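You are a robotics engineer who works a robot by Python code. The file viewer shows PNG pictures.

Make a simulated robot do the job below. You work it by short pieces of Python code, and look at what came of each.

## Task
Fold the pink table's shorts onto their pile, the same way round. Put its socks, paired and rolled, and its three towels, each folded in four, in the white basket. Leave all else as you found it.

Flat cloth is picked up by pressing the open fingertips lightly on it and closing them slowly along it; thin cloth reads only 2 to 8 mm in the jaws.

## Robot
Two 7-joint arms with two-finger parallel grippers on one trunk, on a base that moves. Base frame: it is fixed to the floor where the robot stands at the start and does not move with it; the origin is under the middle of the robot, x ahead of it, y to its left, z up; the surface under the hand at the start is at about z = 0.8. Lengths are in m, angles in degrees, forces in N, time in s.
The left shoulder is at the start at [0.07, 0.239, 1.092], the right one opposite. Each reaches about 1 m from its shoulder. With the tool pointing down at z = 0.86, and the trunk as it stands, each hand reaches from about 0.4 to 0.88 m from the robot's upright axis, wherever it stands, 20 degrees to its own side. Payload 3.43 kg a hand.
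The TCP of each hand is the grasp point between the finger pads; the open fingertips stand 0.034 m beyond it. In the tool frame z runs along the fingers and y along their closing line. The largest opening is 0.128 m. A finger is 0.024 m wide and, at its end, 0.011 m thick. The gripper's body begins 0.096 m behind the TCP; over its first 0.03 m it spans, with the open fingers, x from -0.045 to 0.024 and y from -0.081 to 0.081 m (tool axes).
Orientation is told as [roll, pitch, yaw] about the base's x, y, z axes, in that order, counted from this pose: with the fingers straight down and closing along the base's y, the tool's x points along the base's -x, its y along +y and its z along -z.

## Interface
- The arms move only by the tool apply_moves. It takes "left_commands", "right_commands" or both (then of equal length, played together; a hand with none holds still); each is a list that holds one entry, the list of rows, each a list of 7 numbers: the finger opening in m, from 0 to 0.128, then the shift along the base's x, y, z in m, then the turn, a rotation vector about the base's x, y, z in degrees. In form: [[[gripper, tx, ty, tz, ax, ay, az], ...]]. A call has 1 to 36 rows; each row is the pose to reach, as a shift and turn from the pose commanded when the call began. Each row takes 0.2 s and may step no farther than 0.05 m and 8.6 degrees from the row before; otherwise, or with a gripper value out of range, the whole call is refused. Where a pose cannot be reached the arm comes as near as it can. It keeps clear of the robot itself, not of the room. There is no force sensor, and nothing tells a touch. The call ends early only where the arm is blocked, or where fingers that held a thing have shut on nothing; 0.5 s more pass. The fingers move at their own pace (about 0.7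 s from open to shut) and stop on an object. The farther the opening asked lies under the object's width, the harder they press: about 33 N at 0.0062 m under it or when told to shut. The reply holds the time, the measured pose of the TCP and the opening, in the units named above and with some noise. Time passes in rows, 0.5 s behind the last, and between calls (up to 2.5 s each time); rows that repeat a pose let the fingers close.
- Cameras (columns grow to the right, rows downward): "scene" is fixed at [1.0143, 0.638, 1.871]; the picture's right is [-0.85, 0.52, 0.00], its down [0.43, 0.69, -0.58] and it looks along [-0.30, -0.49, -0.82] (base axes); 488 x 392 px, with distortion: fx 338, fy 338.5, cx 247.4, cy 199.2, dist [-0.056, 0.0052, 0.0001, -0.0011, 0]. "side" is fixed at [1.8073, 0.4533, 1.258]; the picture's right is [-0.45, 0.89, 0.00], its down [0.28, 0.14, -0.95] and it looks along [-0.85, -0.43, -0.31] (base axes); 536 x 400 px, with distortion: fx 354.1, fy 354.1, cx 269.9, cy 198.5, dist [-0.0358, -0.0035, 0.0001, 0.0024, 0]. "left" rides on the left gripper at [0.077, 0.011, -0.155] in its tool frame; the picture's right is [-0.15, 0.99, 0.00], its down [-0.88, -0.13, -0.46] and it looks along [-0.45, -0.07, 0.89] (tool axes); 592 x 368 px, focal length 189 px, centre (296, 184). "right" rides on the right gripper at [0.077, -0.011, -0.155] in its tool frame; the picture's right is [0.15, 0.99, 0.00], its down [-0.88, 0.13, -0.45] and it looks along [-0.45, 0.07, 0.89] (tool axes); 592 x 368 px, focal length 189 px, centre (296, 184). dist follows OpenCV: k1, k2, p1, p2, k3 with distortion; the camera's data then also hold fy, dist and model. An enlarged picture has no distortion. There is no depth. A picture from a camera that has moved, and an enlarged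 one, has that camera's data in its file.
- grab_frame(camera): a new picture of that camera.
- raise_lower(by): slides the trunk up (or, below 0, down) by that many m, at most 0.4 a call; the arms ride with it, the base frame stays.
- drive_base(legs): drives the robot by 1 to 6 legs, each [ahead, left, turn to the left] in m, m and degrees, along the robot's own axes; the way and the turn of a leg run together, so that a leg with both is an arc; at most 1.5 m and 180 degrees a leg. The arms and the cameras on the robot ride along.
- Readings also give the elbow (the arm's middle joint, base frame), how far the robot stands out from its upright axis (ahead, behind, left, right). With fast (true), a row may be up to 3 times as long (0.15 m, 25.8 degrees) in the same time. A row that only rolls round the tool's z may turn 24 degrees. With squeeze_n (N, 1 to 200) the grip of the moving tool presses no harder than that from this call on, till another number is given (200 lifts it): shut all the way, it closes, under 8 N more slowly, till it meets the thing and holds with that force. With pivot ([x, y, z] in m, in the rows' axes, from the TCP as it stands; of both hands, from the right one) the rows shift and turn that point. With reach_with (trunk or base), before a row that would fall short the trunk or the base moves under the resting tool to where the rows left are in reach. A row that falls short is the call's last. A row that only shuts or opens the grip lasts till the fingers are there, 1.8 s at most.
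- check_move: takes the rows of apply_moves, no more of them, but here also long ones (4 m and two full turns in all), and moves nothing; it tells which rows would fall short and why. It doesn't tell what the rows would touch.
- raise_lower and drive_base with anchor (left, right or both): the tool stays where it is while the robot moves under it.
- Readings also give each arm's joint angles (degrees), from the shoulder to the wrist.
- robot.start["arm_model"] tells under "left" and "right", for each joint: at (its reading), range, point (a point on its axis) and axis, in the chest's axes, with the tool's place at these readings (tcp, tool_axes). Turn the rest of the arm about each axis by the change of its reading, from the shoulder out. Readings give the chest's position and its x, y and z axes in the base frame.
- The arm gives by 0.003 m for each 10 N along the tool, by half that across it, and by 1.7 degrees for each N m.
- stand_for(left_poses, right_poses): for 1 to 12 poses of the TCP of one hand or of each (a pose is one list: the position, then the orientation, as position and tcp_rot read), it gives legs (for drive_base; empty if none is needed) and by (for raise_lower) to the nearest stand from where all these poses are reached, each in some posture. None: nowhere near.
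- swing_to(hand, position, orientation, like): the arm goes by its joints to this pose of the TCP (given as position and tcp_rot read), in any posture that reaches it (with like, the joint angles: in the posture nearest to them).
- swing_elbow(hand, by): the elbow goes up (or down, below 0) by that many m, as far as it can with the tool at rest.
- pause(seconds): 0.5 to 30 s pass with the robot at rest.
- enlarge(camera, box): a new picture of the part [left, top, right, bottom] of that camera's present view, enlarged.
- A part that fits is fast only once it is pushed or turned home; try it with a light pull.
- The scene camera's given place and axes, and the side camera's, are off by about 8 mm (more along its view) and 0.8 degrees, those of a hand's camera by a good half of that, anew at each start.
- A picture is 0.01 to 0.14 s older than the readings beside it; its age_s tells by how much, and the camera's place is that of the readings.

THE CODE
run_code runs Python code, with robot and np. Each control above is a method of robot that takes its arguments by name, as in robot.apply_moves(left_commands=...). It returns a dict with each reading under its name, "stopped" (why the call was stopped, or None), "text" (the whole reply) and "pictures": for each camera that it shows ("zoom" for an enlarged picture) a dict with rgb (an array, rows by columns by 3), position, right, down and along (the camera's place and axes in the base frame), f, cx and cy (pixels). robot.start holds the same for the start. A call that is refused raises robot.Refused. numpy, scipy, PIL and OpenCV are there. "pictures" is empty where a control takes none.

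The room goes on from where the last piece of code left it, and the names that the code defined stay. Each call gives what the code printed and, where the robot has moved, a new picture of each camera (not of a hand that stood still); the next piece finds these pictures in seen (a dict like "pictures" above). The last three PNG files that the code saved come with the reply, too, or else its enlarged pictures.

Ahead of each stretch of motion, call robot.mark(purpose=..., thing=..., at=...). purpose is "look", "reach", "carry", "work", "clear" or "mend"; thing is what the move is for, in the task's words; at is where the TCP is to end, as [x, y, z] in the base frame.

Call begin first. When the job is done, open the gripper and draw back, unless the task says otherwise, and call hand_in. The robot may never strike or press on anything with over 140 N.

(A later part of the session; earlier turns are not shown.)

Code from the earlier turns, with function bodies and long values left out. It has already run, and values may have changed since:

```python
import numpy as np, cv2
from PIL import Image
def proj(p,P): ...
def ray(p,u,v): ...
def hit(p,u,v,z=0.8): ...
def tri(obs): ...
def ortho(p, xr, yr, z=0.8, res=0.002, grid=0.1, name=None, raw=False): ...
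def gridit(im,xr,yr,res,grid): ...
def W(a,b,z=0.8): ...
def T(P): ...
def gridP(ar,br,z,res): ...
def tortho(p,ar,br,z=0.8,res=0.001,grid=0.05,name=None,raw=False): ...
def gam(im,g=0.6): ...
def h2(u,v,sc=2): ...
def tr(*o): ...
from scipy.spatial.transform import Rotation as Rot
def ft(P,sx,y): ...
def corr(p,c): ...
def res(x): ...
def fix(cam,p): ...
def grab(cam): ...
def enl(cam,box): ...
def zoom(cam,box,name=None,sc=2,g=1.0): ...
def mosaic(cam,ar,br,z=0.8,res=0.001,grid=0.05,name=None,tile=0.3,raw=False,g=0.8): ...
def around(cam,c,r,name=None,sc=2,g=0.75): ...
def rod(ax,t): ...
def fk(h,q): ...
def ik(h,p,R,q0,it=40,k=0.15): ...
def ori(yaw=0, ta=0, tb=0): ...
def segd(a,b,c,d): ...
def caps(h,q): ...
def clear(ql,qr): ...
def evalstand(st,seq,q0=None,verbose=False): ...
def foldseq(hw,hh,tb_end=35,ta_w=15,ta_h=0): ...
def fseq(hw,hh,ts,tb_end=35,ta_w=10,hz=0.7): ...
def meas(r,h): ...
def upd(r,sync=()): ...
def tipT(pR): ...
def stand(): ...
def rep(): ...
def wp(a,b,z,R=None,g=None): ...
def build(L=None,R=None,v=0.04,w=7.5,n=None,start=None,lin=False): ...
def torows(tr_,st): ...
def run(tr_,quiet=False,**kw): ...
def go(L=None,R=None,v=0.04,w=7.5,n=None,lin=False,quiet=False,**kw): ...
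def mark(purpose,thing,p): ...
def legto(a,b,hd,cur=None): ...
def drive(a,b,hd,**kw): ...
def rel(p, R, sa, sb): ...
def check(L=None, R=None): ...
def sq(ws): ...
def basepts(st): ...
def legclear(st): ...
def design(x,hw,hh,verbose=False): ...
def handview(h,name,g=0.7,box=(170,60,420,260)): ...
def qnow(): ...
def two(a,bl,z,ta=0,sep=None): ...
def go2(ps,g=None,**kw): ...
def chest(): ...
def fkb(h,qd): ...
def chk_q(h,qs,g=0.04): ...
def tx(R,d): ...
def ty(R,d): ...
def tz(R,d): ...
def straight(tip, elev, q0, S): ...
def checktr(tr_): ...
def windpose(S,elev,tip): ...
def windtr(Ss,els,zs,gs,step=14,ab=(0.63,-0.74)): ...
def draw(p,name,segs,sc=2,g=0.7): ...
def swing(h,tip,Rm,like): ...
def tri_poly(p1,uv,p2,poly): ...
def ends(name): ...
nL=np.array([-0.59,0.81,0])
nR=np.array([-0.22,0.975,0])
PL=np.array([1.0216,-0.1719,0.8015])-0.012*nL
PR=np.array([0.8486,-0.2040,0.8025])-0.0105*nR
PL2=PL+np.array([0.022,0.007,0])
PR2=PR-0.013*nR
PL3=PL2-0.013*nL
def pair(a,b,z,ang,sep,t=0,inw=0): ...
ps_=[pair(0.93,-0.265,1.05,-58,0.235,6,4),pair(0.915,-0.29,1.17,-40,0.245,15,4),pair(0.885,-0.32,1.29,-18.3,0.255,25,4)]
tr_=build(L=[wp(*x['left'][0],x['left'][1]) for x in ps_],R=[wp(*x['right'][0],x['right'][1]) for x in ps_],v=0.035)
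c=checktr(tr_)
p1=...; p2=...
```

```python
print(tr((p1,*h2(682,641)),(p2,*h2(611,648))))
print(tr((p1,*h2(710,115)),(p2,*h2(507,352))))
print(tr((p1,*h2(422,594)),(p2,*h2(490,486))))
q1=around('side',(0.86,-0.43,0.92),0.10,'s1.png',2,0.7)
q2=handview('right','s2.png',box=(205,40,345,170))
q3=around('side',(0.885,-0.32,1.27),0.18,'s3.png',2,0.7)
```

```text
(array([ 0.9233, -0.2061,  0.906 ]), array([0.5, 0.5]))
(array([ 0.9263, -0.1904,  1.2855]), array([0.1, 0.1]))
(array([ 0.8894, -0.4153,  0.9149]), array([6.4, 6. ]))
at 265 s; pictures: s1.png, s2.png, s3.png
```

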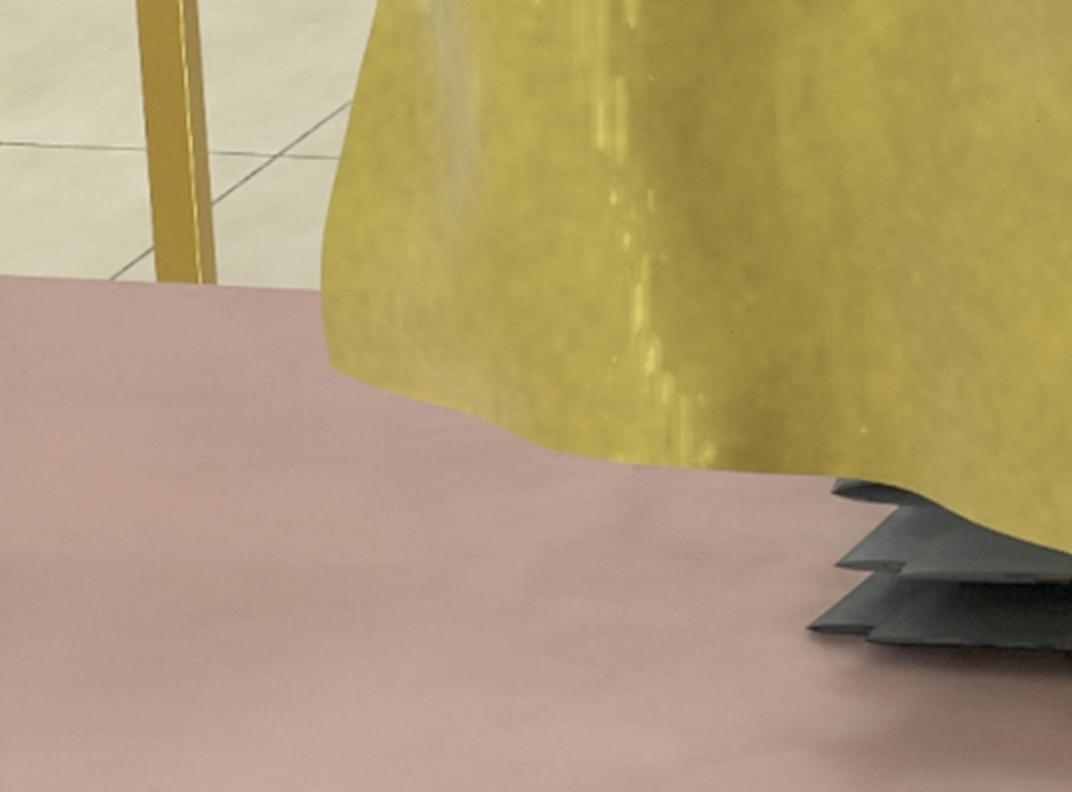

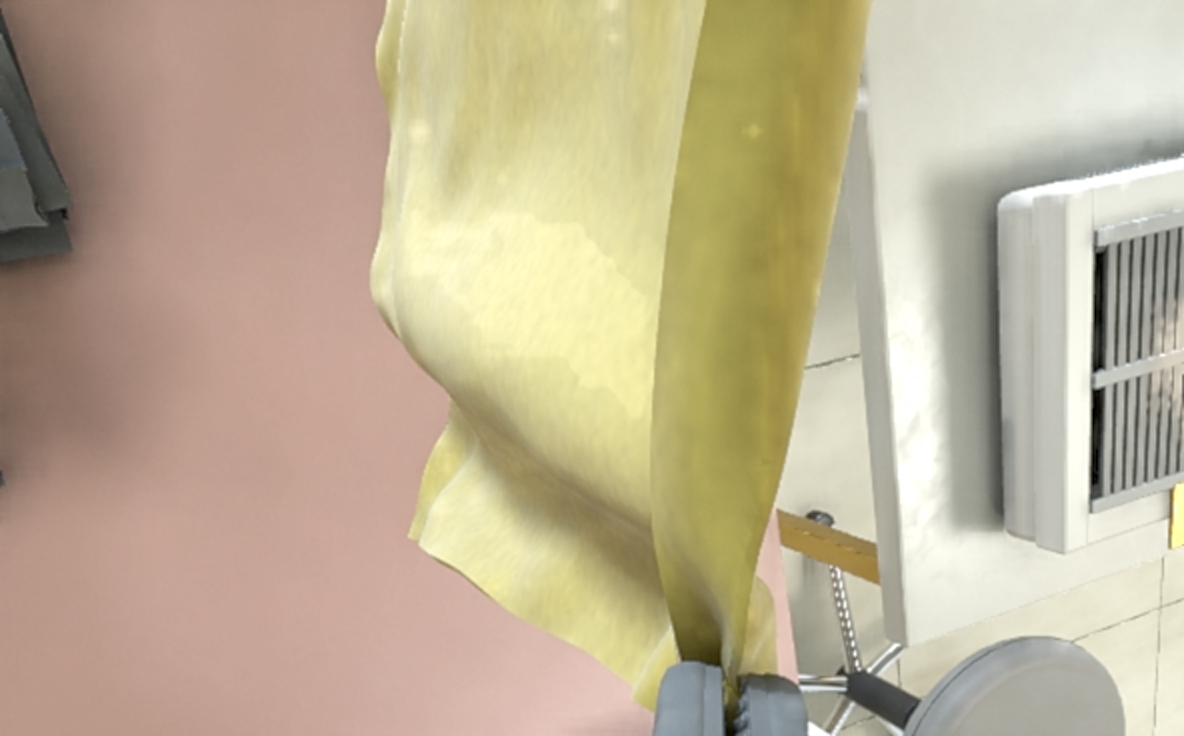

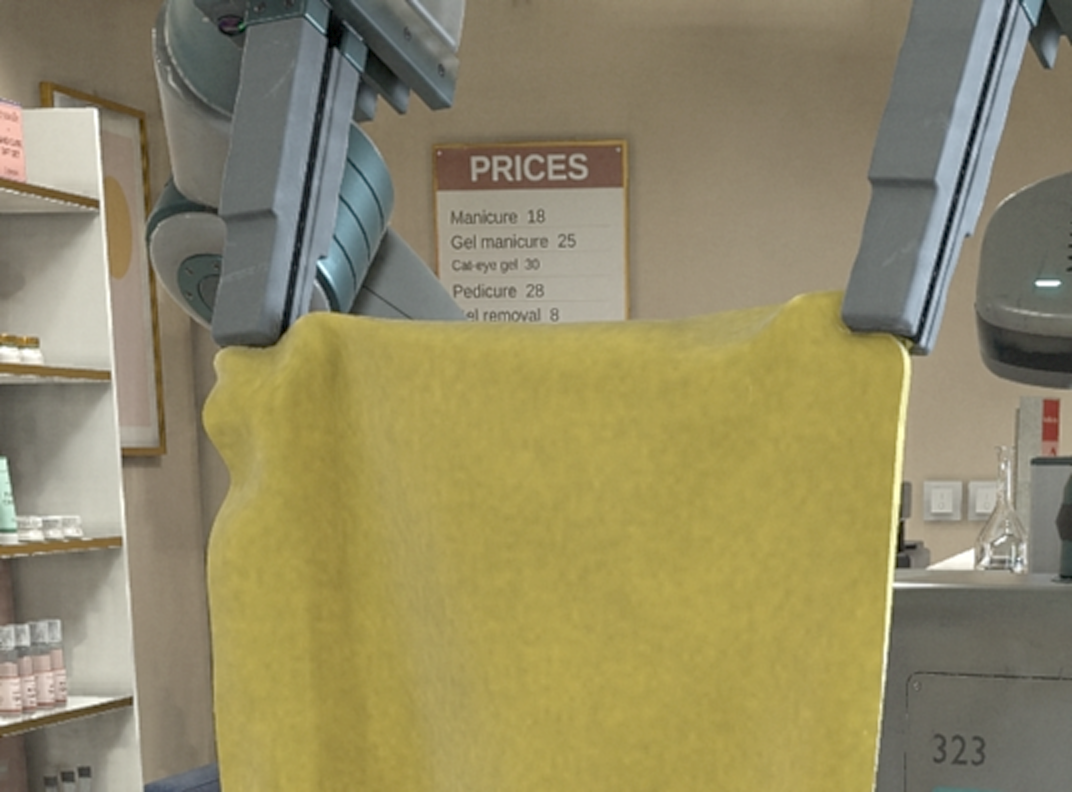

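```python
SY=0.261
st=(-0.11,-0.70,0)
seq=[pair(0.55,-0.70,1.235,0,SY,22,3),pair(0.532,-0.72,1.19,0,SY,20,2),pair(0.565,-0.72,1.155,0,SY,16,0),pair(0.635,-0.72,1.10,0,SY,12,0),pair(0.715,-0.72,1.035,0,SY,8,0)]
seq2=[pair(0.722,-0.72,1.0,0,SY,14),pair(0.66,-0.72,0.925,0,SY,30),pair(0.54,-0.72,0.835,0,SY,48)]
print(evalstand((*st,1.09),sq(seq+seq2),qnow(),verbose=True))
mark('carry','yellow towel',(0.61,-0.535,1.29))
drive(*st)
mark('work','yellow towel',seq[-1]['left'][0])
tr_=build(L=[wp(*x['left'][0],x['left'][1]) for x in seq],R=[wp(*x['right'][0],x['right'][1]) for x in seq],v=[0.025,0.018,0.022,0.028,0.03])
c=checktr(tr_); print(c)
if c.startswith('every'):
    run(tr_)
    p1=around('side',(0.62,-0.72,0.90),0.30,'s1.png',2,0.8)
    mosaic('scene',(0.42,0.82),(-0.95,-0.50),0.803,0.0006,name='s2.png',tile=0.5)
    Image.fromarray(np.vstack([grab('left')['rgb'],grab('right')['rgb']])).save('s3.png')
```

```text
[0. 0.] 0.166 [[139, 23, -109, 78, -62, 86, -40], [130, 25, -93, 78, -73, 96, -36]]
[0. 0.] 0.161 [[138, 23, -110, 85, -62, 83, -34], [129, 30, -95, 87, -73, 94, -33]]
[0. 0.] 0.151 [[133, 20, -112, 78, -62, 85, -38], [126, 26, -98, 80, -73, 94, -37]]
[0. 0.] 0.151 [[124, 14, -113, 61, -63, 86, -48], [118, 20, -101, 64, -74, 93, -47]]
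[0. 0.] 0.151 [[110, -1, -115, 22, -63, 92, -69], [109, 6, -103, 29, -74, 94, -68]]
[0. 0.] 0.151 [[112, 7, -116, 44, -66, 79, -57], [108, 13, -104, 48, -78, 84, -57]]
[0. 0.] 0.151 [[119, 19, -127, 91, -91, 53, -18], [111, 29, -112, 92, -100, 64, -22]]
[0. 0.] 0.151 [[111, 23, -130, 126, -143, 71, 32], [104, 34, -121, 128, -146, 75, 21]]
(np.float64(0.0), np.float64(0.151), 16)
left tip [ 0.6123 -0.5235  1.2913] cmd [ 0.6123 -0.5235  1.2913] w 0.0035 dir [ 0.42 -0.07 -0.9 ] q [139, 21, -109, 62, -63, 90, -51]
right tip [ 0.6121 -0.778   1.2911] cmd [ 0.6121 -0.778   1.2911] w 0.0034 dir [ 0.43  0.07 -0.9 ] q [131, 15, -91, 59, -76, 97, -44]
t 269.3 stand [-0.099 -0.687 -0.1  ] chest z 1.0908 stopped None
every row is in reach
left tip [ 0.7172 -0.5887  1.033 ] cmd [ 0.715  -0.5895  1.035 ] w 0.0035 dir [ 0.14 -0.   -0.99] q [113, 4, -114, 36, -63, 89, -60]
right tip [ 0.7175 -0.8483  1.0327] cmd [ 0.715  -0.8505  1.035 ] w 0.0032 dir [ 0.14  0.   -0.99] q [109, 12, -98, 41, -79, 95, -61]
t 274.6 stand [-0.099 -0.687 -0.1  ] chest z 1.0905 stopped None
at 275 s; pictures: scene, right, left, side, s1.png, s2.png, s3.png
```

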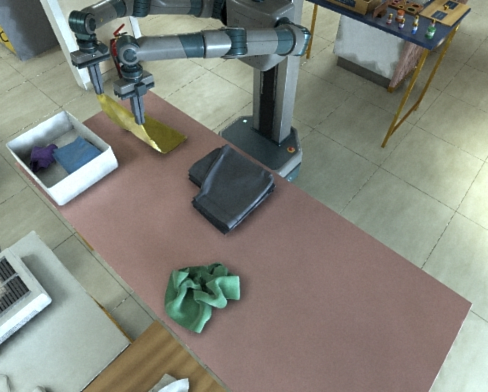

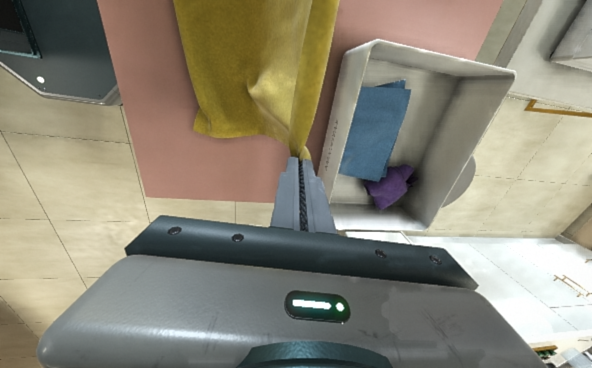

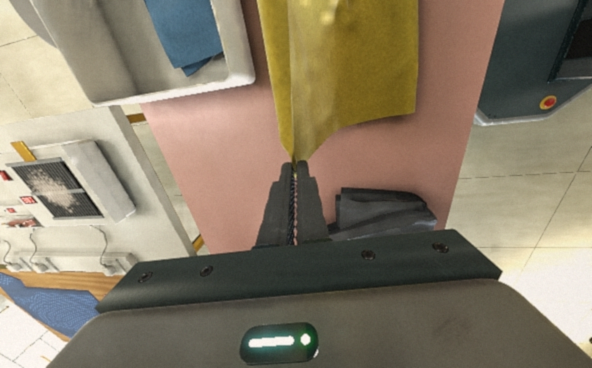

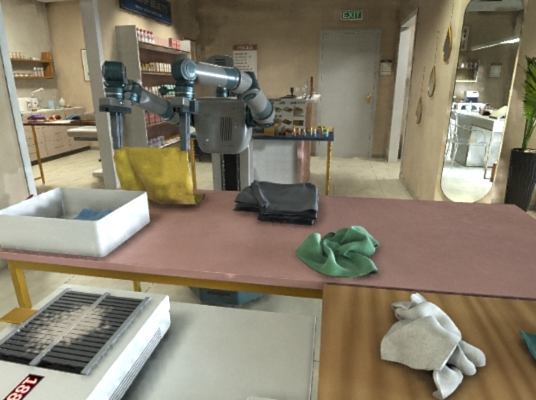

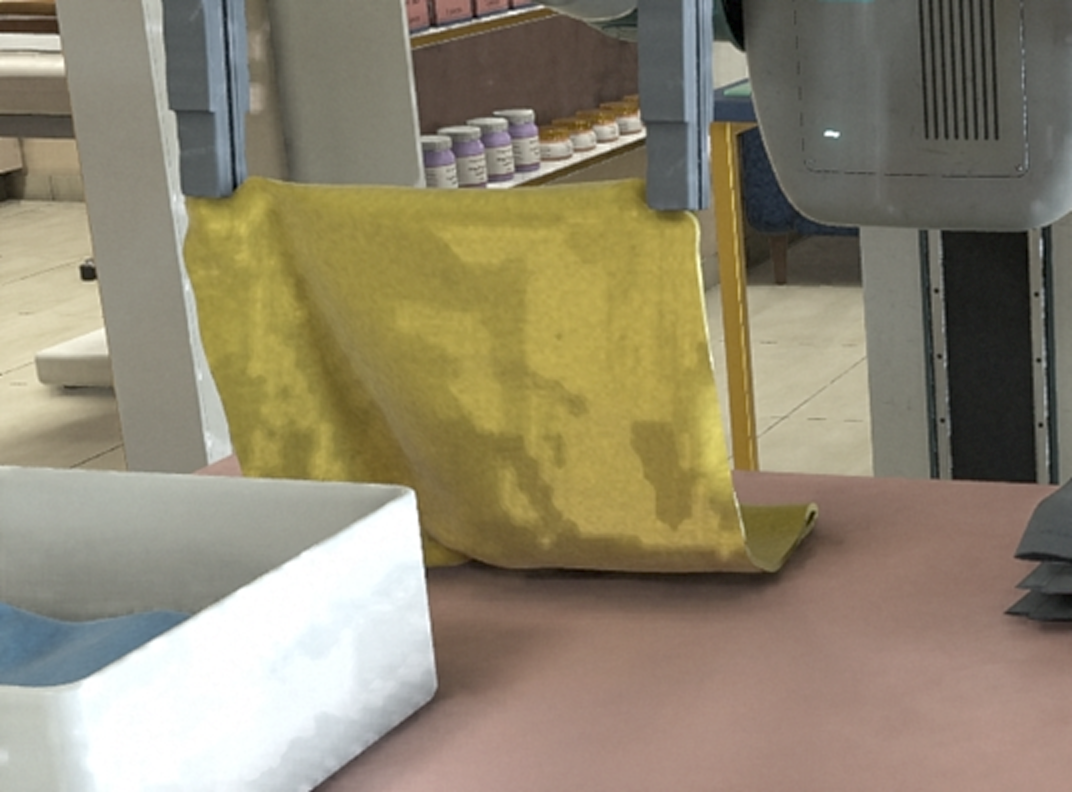

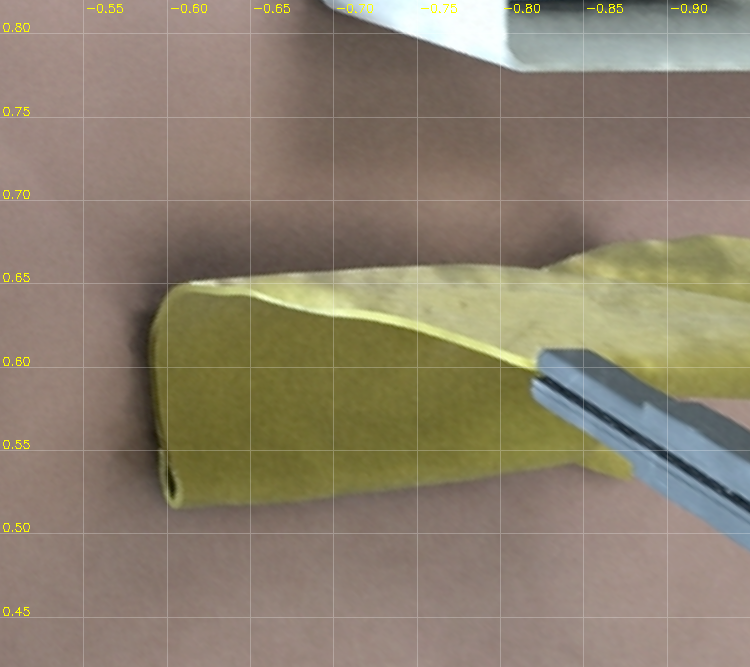

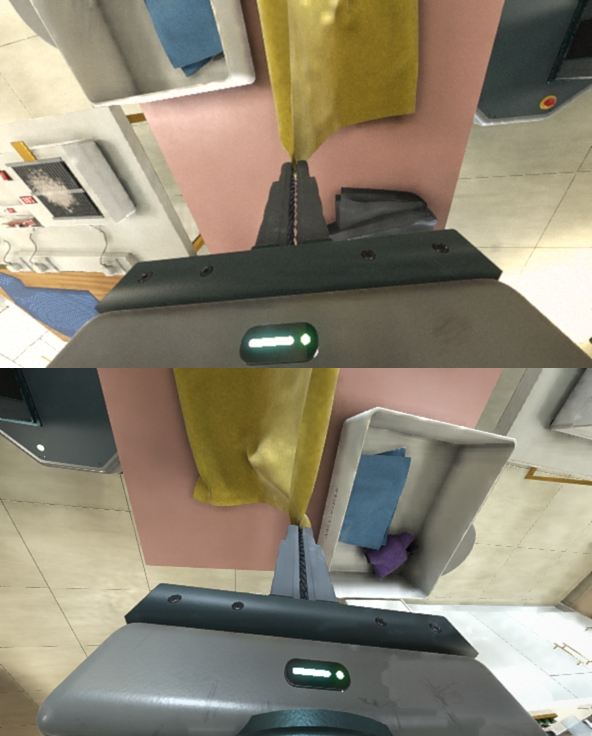

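```python
seq=[pair(0.755,-0.72,1.02,0,SY,16,0),pair(0.795,-0.72,1.01,0,SY,24,0)]
mark('mend','yellow towel',seq[-1]['left'][0])
tr_=build(L=[wp(*x['left'][0],x['left'][1]) for x in seq],R=[wp(*x['right'][0],x['right'][1]) for x in seq],v=0.015)
c=checktr(tr_); print(c)
def look3():
    global p1
    p1=around('side',(0.64,-0.68,0.86),0.22,'s1.png',2,0.8)
    mosaic('scene',(0.42,0.82),(-0.95,-0.50),0.803,0.0006,name='s2.png',tile=0.5)
    a=tortho(zoom('left',(230,0,470,180)),(0.45,0.80),(-0.75,-0.52),0.803,0.0005); b=tortho(zoom('right',(130,0,370,180)),(0.45,0.80),(-0.93,-0.70),0.803,0.0005)
    h=min(a.shape[0],b.shape[0]); Image.fromarray(gam(np.hstack([a[:h],b[:h]]),0.8)).save('s3.png')
if c.startswith('every'):
    run(tr_); look3()
```

```text
every row is in reach
left tip [ 0.7964 -0.5885  1.0082] cmd [ 0.795  -0.5895  1.01  ] w 0.0034 dir [ 0.4   0.   -0.92] q [111, 4, -116, 38, -71, 72, -58]
right tip [ 0.796  -0.8492  1.0088] cmd [ 0.795  -0.8505  1.01  ] w 0.0032 dir [ 0.41 -0.   -0.91] q [106, 13, -99, 44, -88, 77, -59]
t 277.7 stand [-0.099 -0.687 -0.1  ] chest z 1.0906 stopped None
at 278 s; pictures: scene, right, left, side, s1.png, s2.png, s3.png
```

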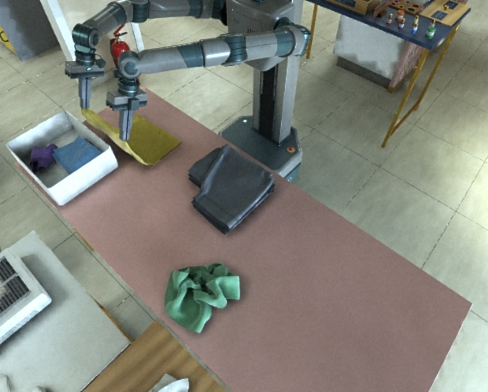

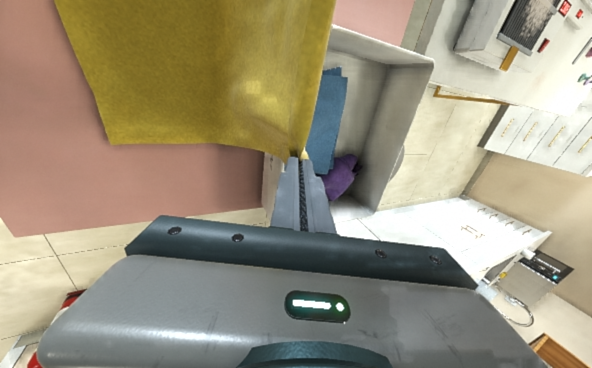

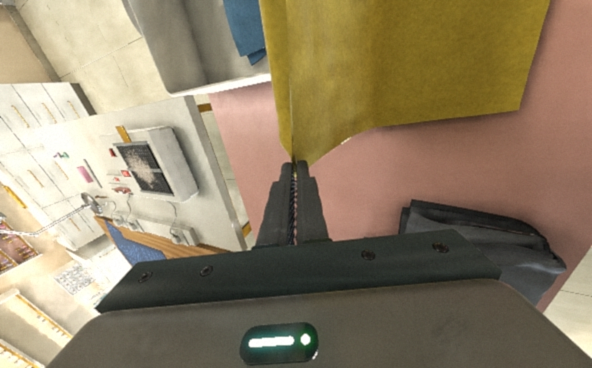

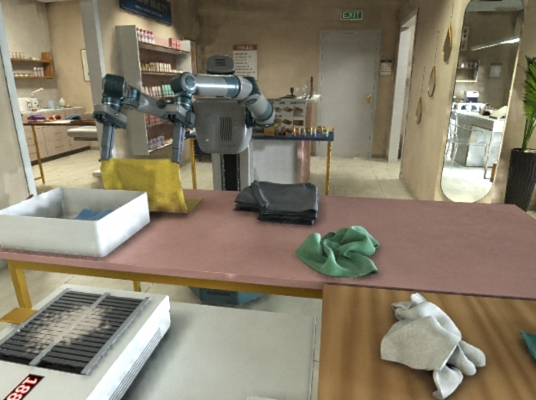

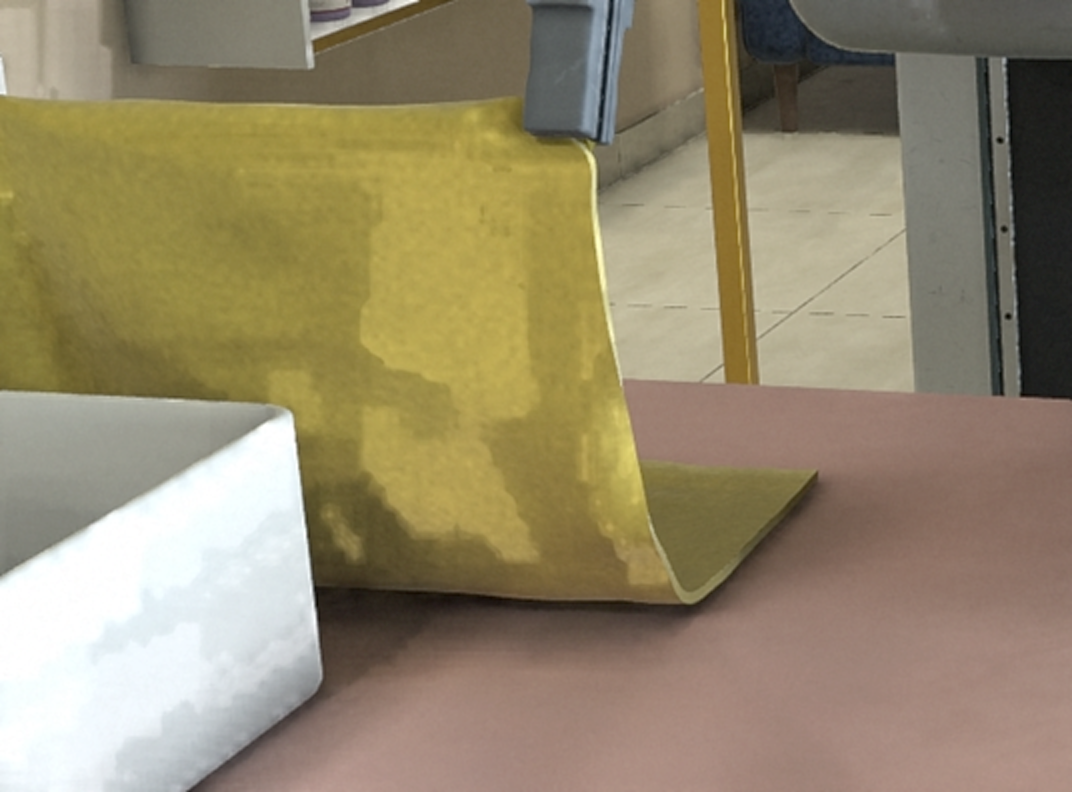

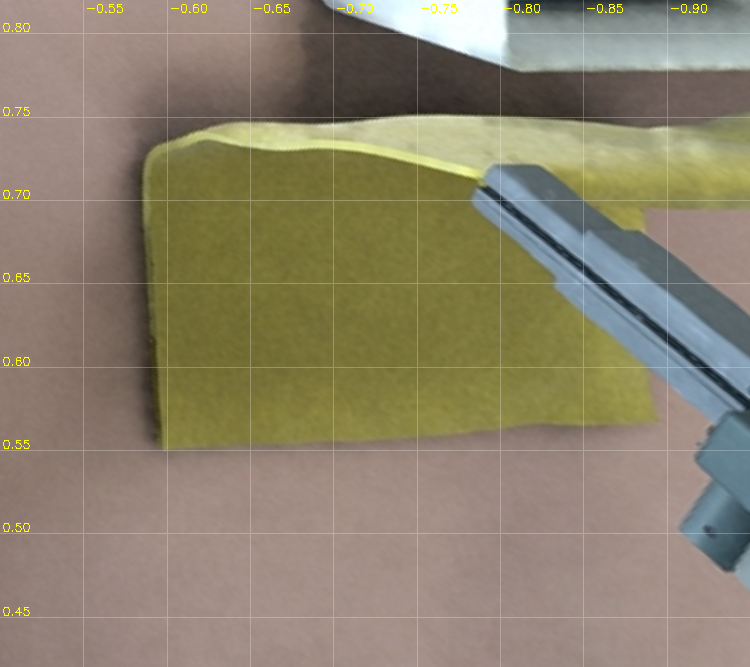

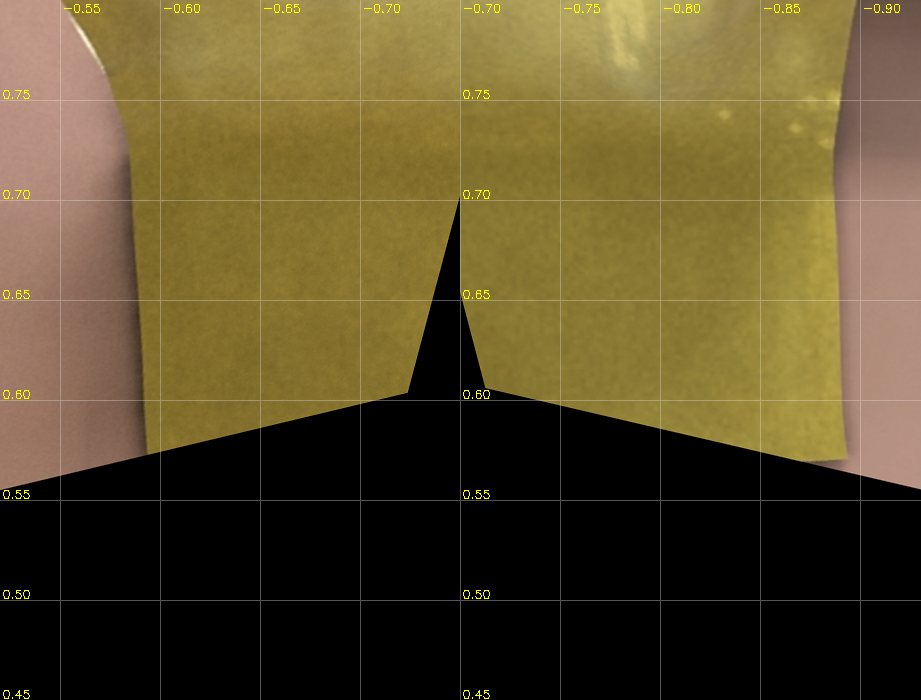

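```python
seq=[pair(0.765,-0.726,0.975,2,SY,26,0),pair(0.68,-0.733,0.912,3.5,SY,36,0),pair(0.575,-0.737,0.830,4.3,SY,48,0)]
mark('work','yellow towel',seq[-1]['left'][0])
tr_=build(L=[wp(*x['left'][0],x['left'][1]) for x in seq],R=[wp(*x['right'][0],x['right'][1]) for x in seq],v=[0.025,0.028,0.024])
c=checktr(tr_); print(c)
def look4(ar=(0.48,0.82)):
    global p1
    p1=around('side',(0.64,-0.68,0.83),0.22,'s1.png',2,0.8)
    mosaic('scene',ar,(-0.95,-0.52),0.808,0.0005,name='s2.png',tile=0.5)
    a=handview('left',None,box=(150,0,450,200)); b=handview('right',None,box=(150,0,450,200))
    Image.fromarray(gam(np.vstack([a['rgb'],b['rgb']]),0.8)).save('s3.png')
if c.startswith('every'):
    run(tr_); look4()
```

```text
every row is in reach
left tip [ 0.5662 -0.6055  0.8285] cmd [ 0.5652 -0.6069  0.83  ] w 0.0034 dir [ 0.74  0.06 -0.67] q [110, 16, -129, 122, -138, 74, 36]
right tip [ 0.5864 -0.866   0.8289] cmd [ 0.5848 -0.8671  0.83  ] w 0.003 dir [ 0.74  0.06 -0.67] q [96, 42, -112, 124, -147, 69, 5]
t 282.2 stand [-0.099 -0.687 -0.1  ] chest z 1.0908 stopped None
at 282 s; pictures: scene, right, left, side, s1.png, s2.png, s3.png
```

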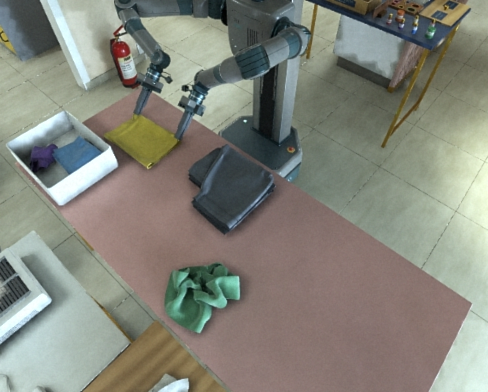

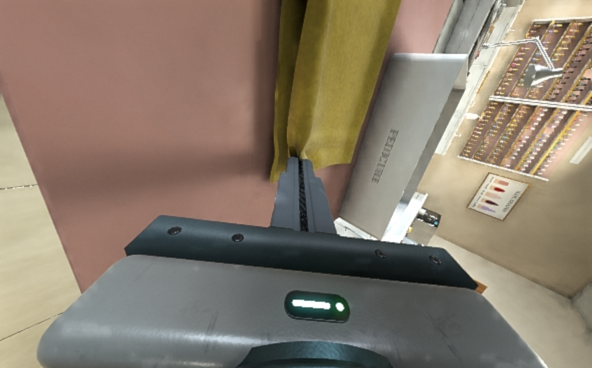

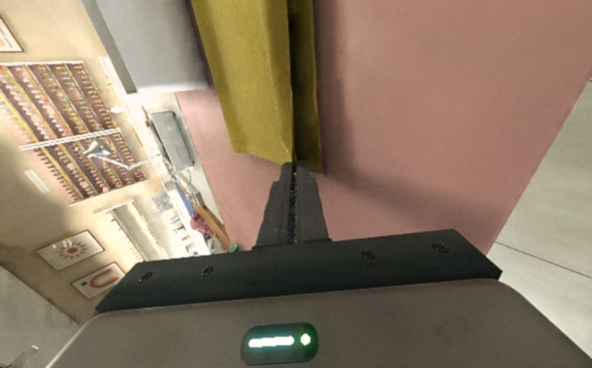

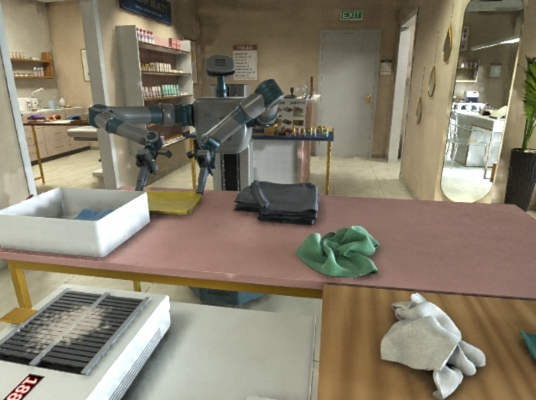

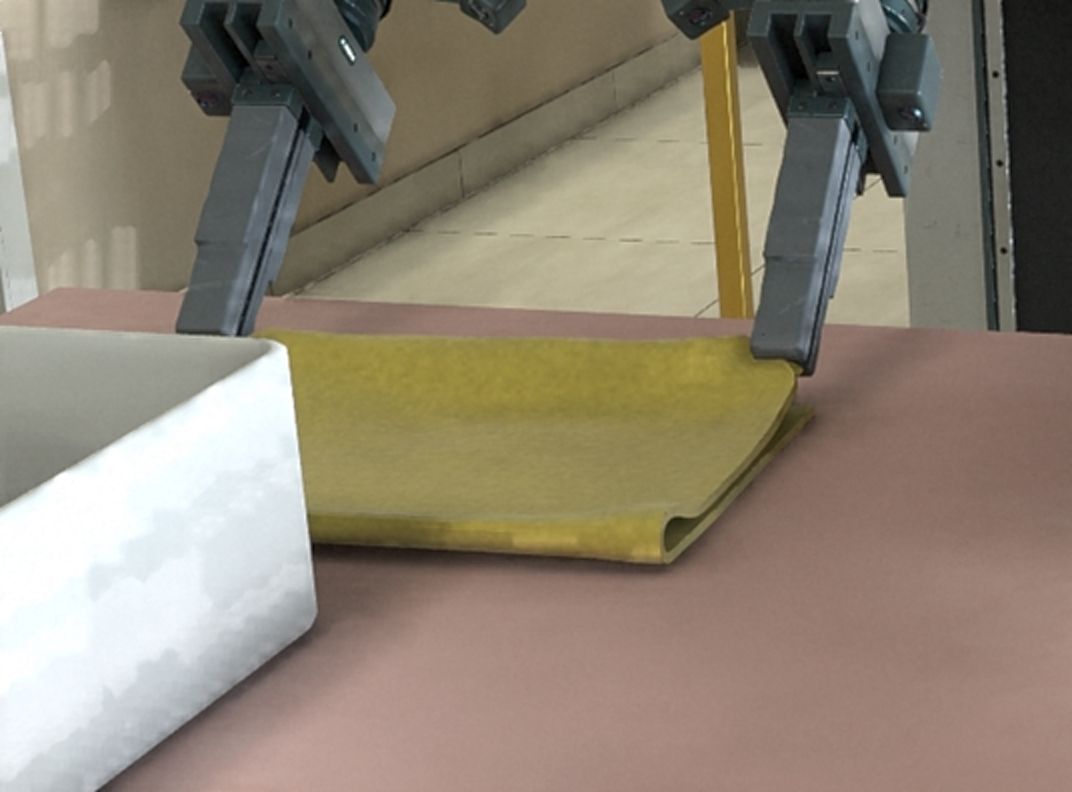

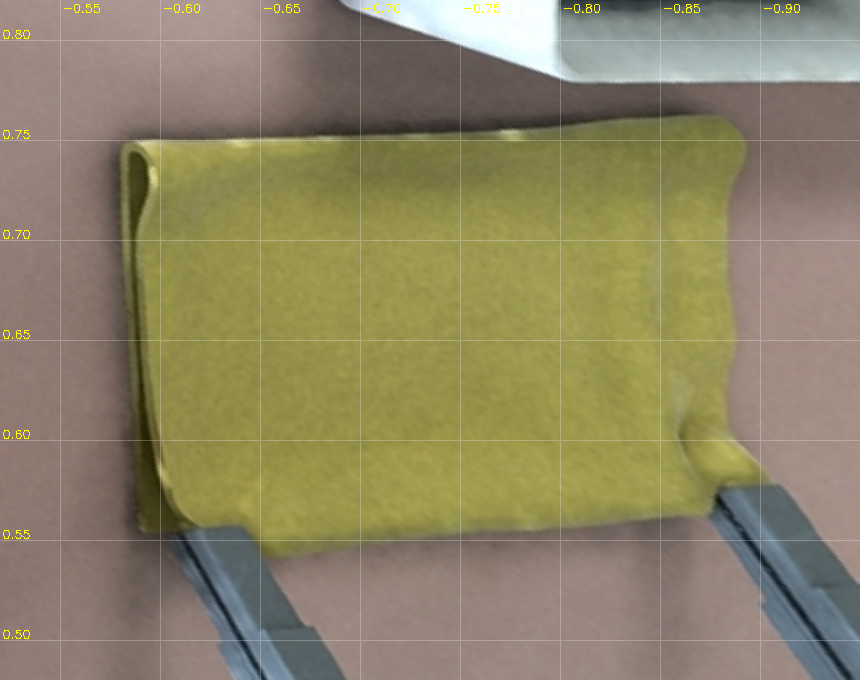

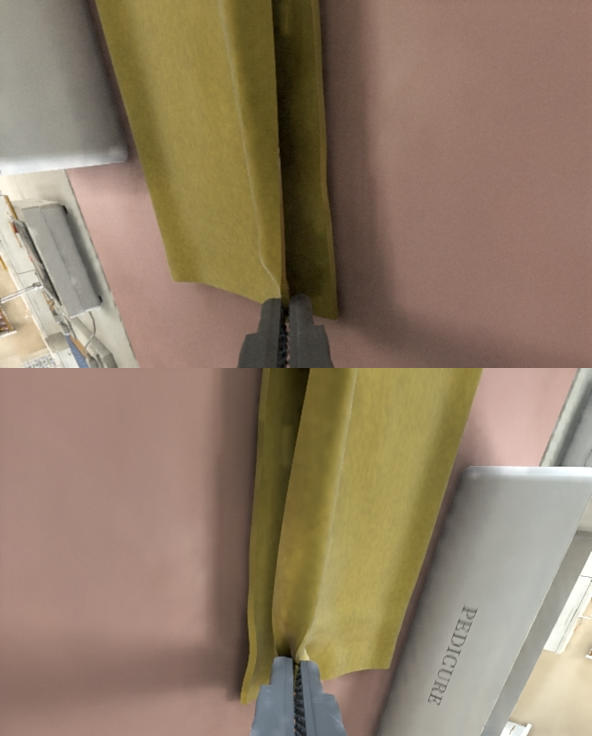

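```python
s0=pair(0.574,-0.737,0.822,4.3,SY,46,0); s1=pair(0.573,-0.737,0.823,4.3,SY,45,0); s2=pair(0.54,-0.739,0.846,4.3,SY+0.004,32,0)
mark('clear','yellow towel',s2['right'][0])
L=[wp(*s0['left'][0],s0['left'][1]),wp(*s1['left'][0],s1['left'][1],0.022),wp(*s2['left'][0],s2['left'][1],0.024)]
R=[wp(*s0['right'][0],s0['right'][1]),wp(*s1['right'][0],s1['right'][1],0.022),wp(*s2['right'][0],s2['right'][1],0.024)]
tr_=build(L=L,R=R,v=0.025,n=[1,3,2]); print(checktr(tr_)); run(tr_,quiet=True)
mark('reach','yellow towel',(0.65,-0.72,0.885))
tr_=build(L=[wp(0.52,-0.54,0.93,ori(88,15),0.03),wp(0.52,-0.40,0.98,ori(80,0),0.036)],R=[wp(0.58,-0.83,0.90,ori(-128,14),0.04),wp(0.645,-0.722,0.885,ori(-177,0),0.062)],v=0.04,w=8.3)
c=checktr(tr_); print(c)
if c.startswith('every'): run(tr_)
z=zoom('right',(110,0,490,236))
tortho(z,(0.48,0.82),(-0.95,-0.52),0.808,0.0005,0.05,'s1.png')
mosaic('scene',(0.48,0.82),(-0.95,-0.52),0.808,0.0005,name='s2.png',tile=0.5)
```

```text
every row is in reach
every row is in reach
left tip [ 0.5206 -0.3989  0.9793] cmd [ 0.52 -0.4   0.98] w 0.037 dir [ 0. -0. -1.] q [126, 42, -120, 95, -65, 84, -55]
right tip [ 0.6461 -0.7212  0.8846] cmd [ 0.645 -0.722  0.885] w 0.0622 dir [-0.  0. -1.] q [101, 7, -101, 56, -76, 88, 44]
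t 288.6 stand [-0.099 -0.687 -0.1  ] chest z 1.0905 stopped None
at 289 s; pictures: scene, right, left, side, s1.png, s2.png
```

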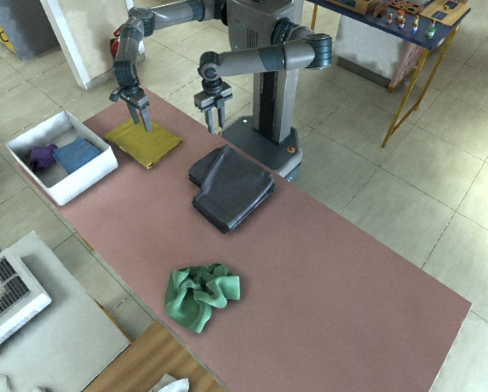

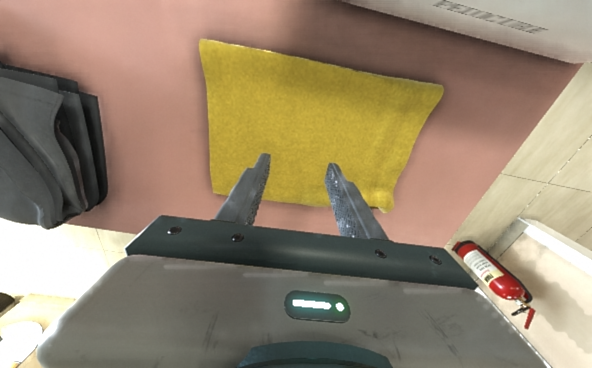

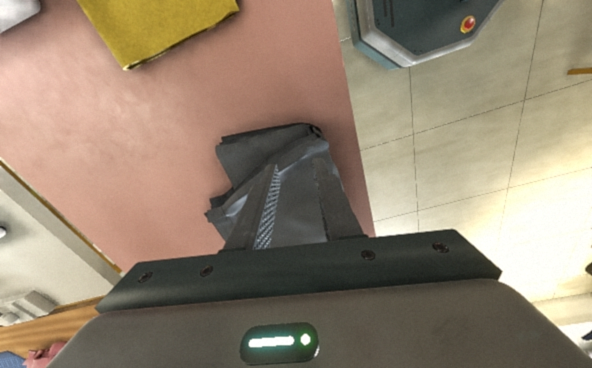

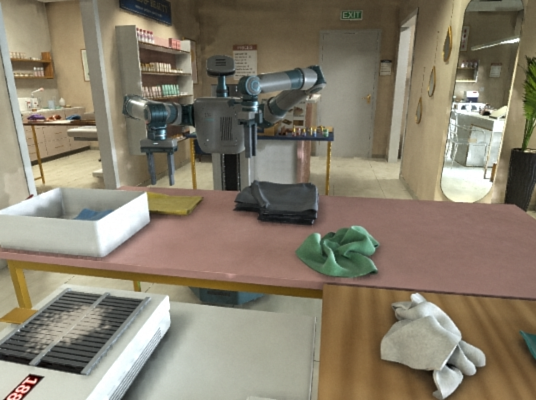

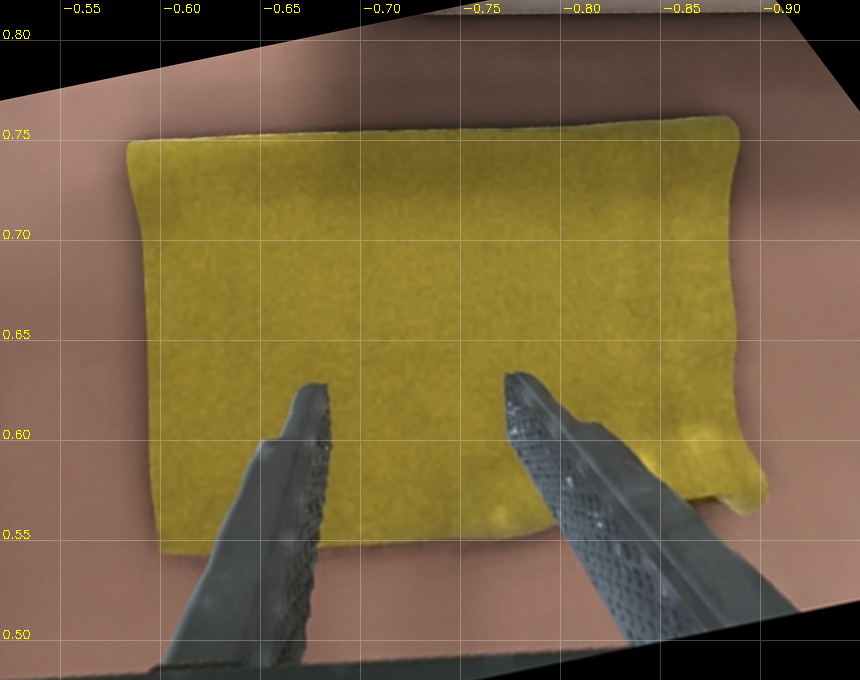

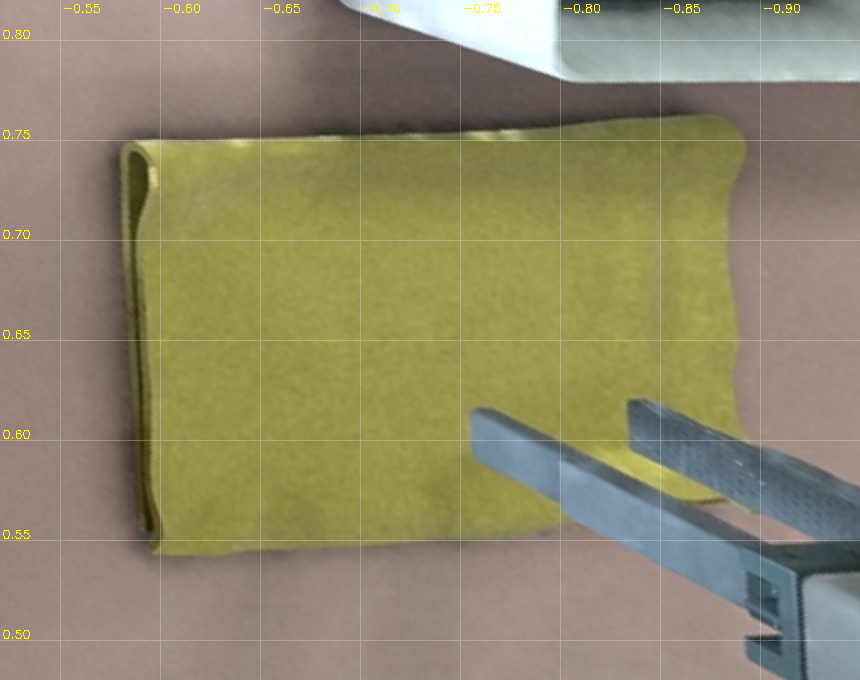

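```python
q=around('right',(0.57,-0.86,0.81),0.07,'s1.png',2,0.8)
q=around('scene',(0.57,-0.86,0.81),0.09,'s2.png',2,0.8)
q=zoom('left',(60,0,260,100),'s3.png',2,0.8)
```

```text
at 289 s; pictures: s1.png, s2.png, s3.png
```

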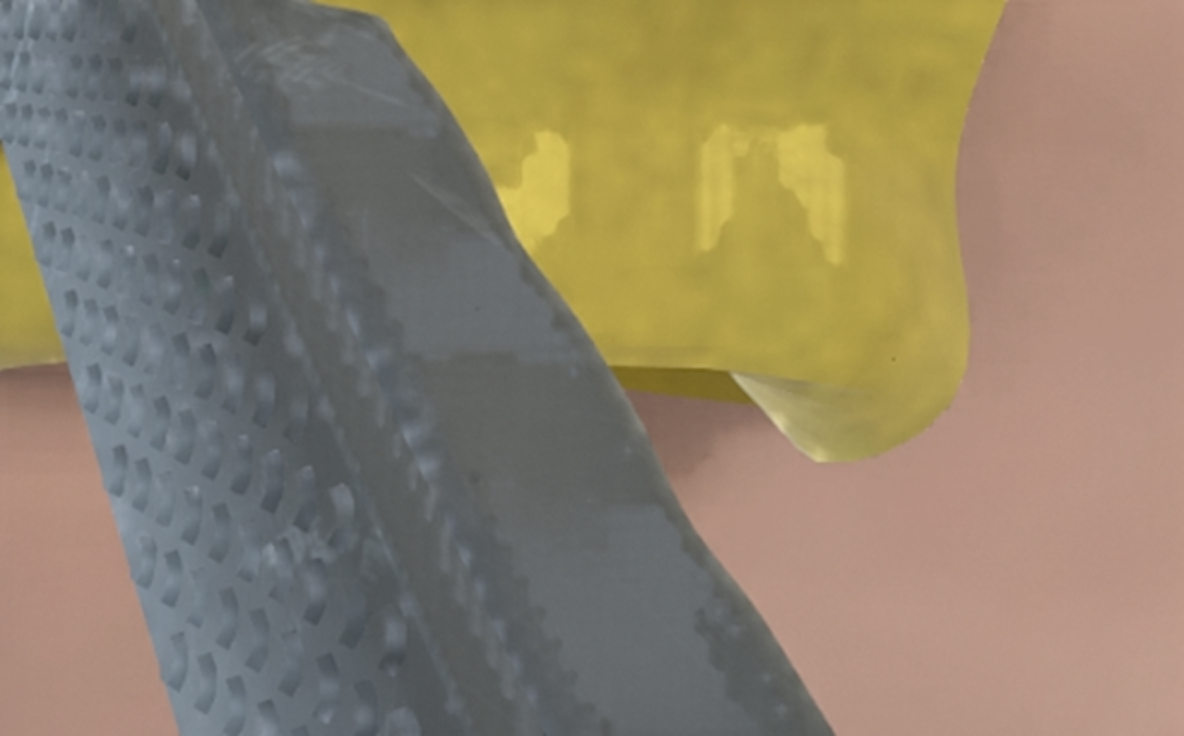

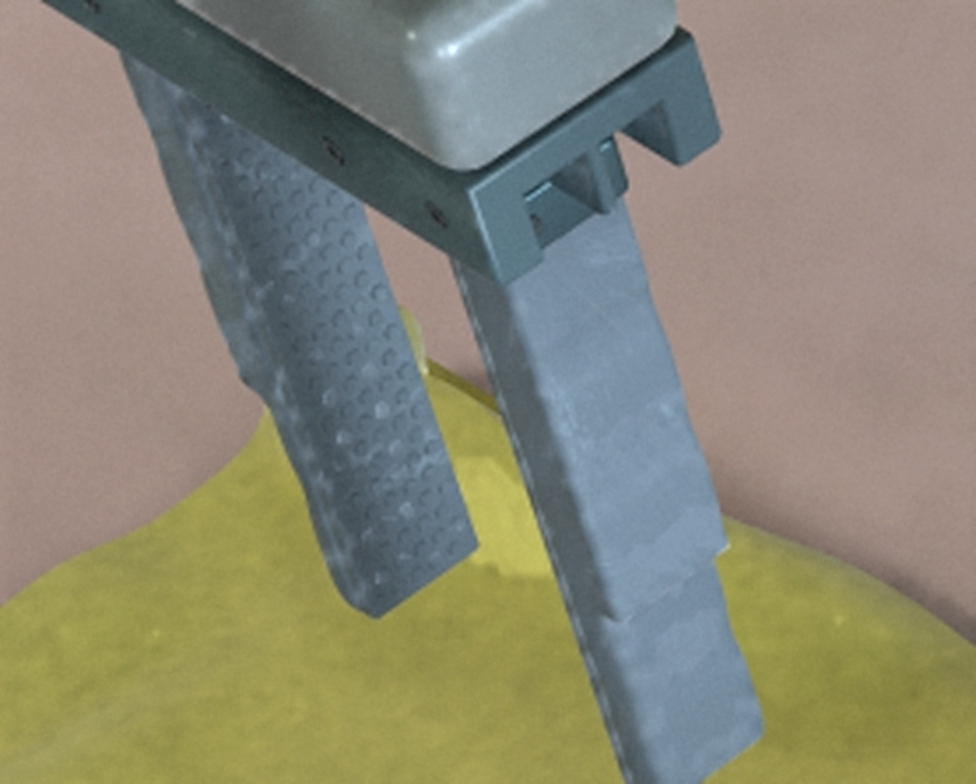

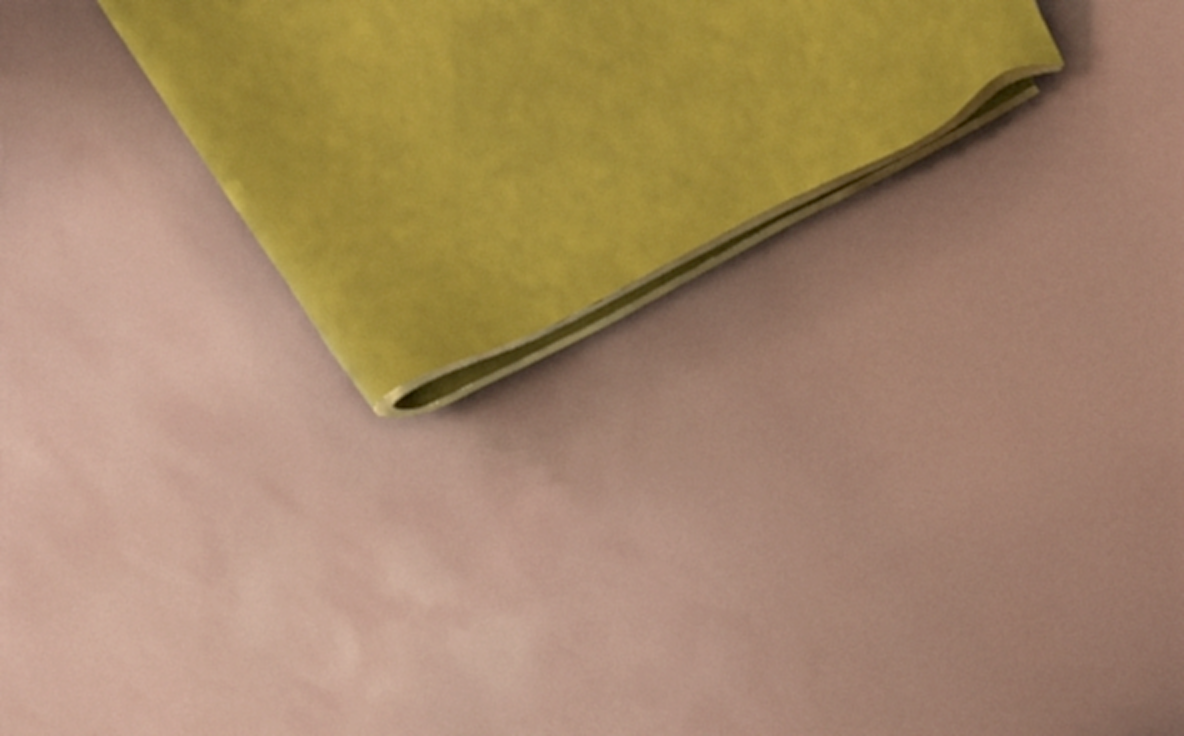

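```python
PC=np.array([0.655,-0.723,0.8045]); RC=ori(-177.5,0)
mark('reach','yellow towel',PC)
go(R=[wp(PC[0]-0.002,PC[1],0.83,RC,0.062),wp(*PC)],v=[0.03,0.013],quiet=True)
mark('work','yellow towel',PC)
go(R=[wp(*PC,None,0.0),wp(*PC,None,0.0)],n=[7,1],lin=True)
mark('carry','yellow towel',(0.65,-0.73,1.0))
go(R=[wp(0.655,-0.723,0.86),wp(0.65,-0.73,1.0,ori(-165,0))],v=[0.02,0.035])
p1=around('side',(0.65,-0.73,0.93),0.2,'s1.png',2,0.8)
p2=around('scene',(0.65,-0.73,0.93),0.2,'s2.png',2,0.8)
p3=around('left',(0.65,-0.73,0.90),0.2,'s3.png',2,0.8) if proj(grab('left'),W(0.65,-0.73,0.9))[1]>20 else handview('right','s3.png')
```

```text
left tip [ 0.5208 -0.399   0.9796] cmd [ 0.52 -0.4   0.98] w 0.037 dir [ 0. -0. -1.] q [126, 42, -120, 94, -65, 84, -55]
right tip [ 0.6559 -0.7221  0.8067] cmd [ 0.655  -0.723   0.8045] w 0.0109 dir [ 0. -0. -1.] q [95, 6, -103, 54, -79, 82, 44]
t 292.4 stand [-0.099 -0.687 -0.1  ] chest z 1.0906 stopped None
left tip [ 0.5214 -0.3991  0.9793] cmd [ 0.52 -0.4   0.98] w 0.037 dir [ 0. -0. -1.] q [126, 42, -120, 94, -65, 84, -55]
right tip [ 0.6507 -0.7288  0.9992] cmd [ 0.65 -0.73  1.  ] w 0.0107 dir [-0. -0. -1.] q [108, 5, -97, 47, -73, 98, 27]
t 294.6 stand [-0.099 -0.687 -0.1  ] chest z 1.0905 stopped None
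at 296 s; pictures: scene, right, side, s1.png, s2.png, s3.png
```

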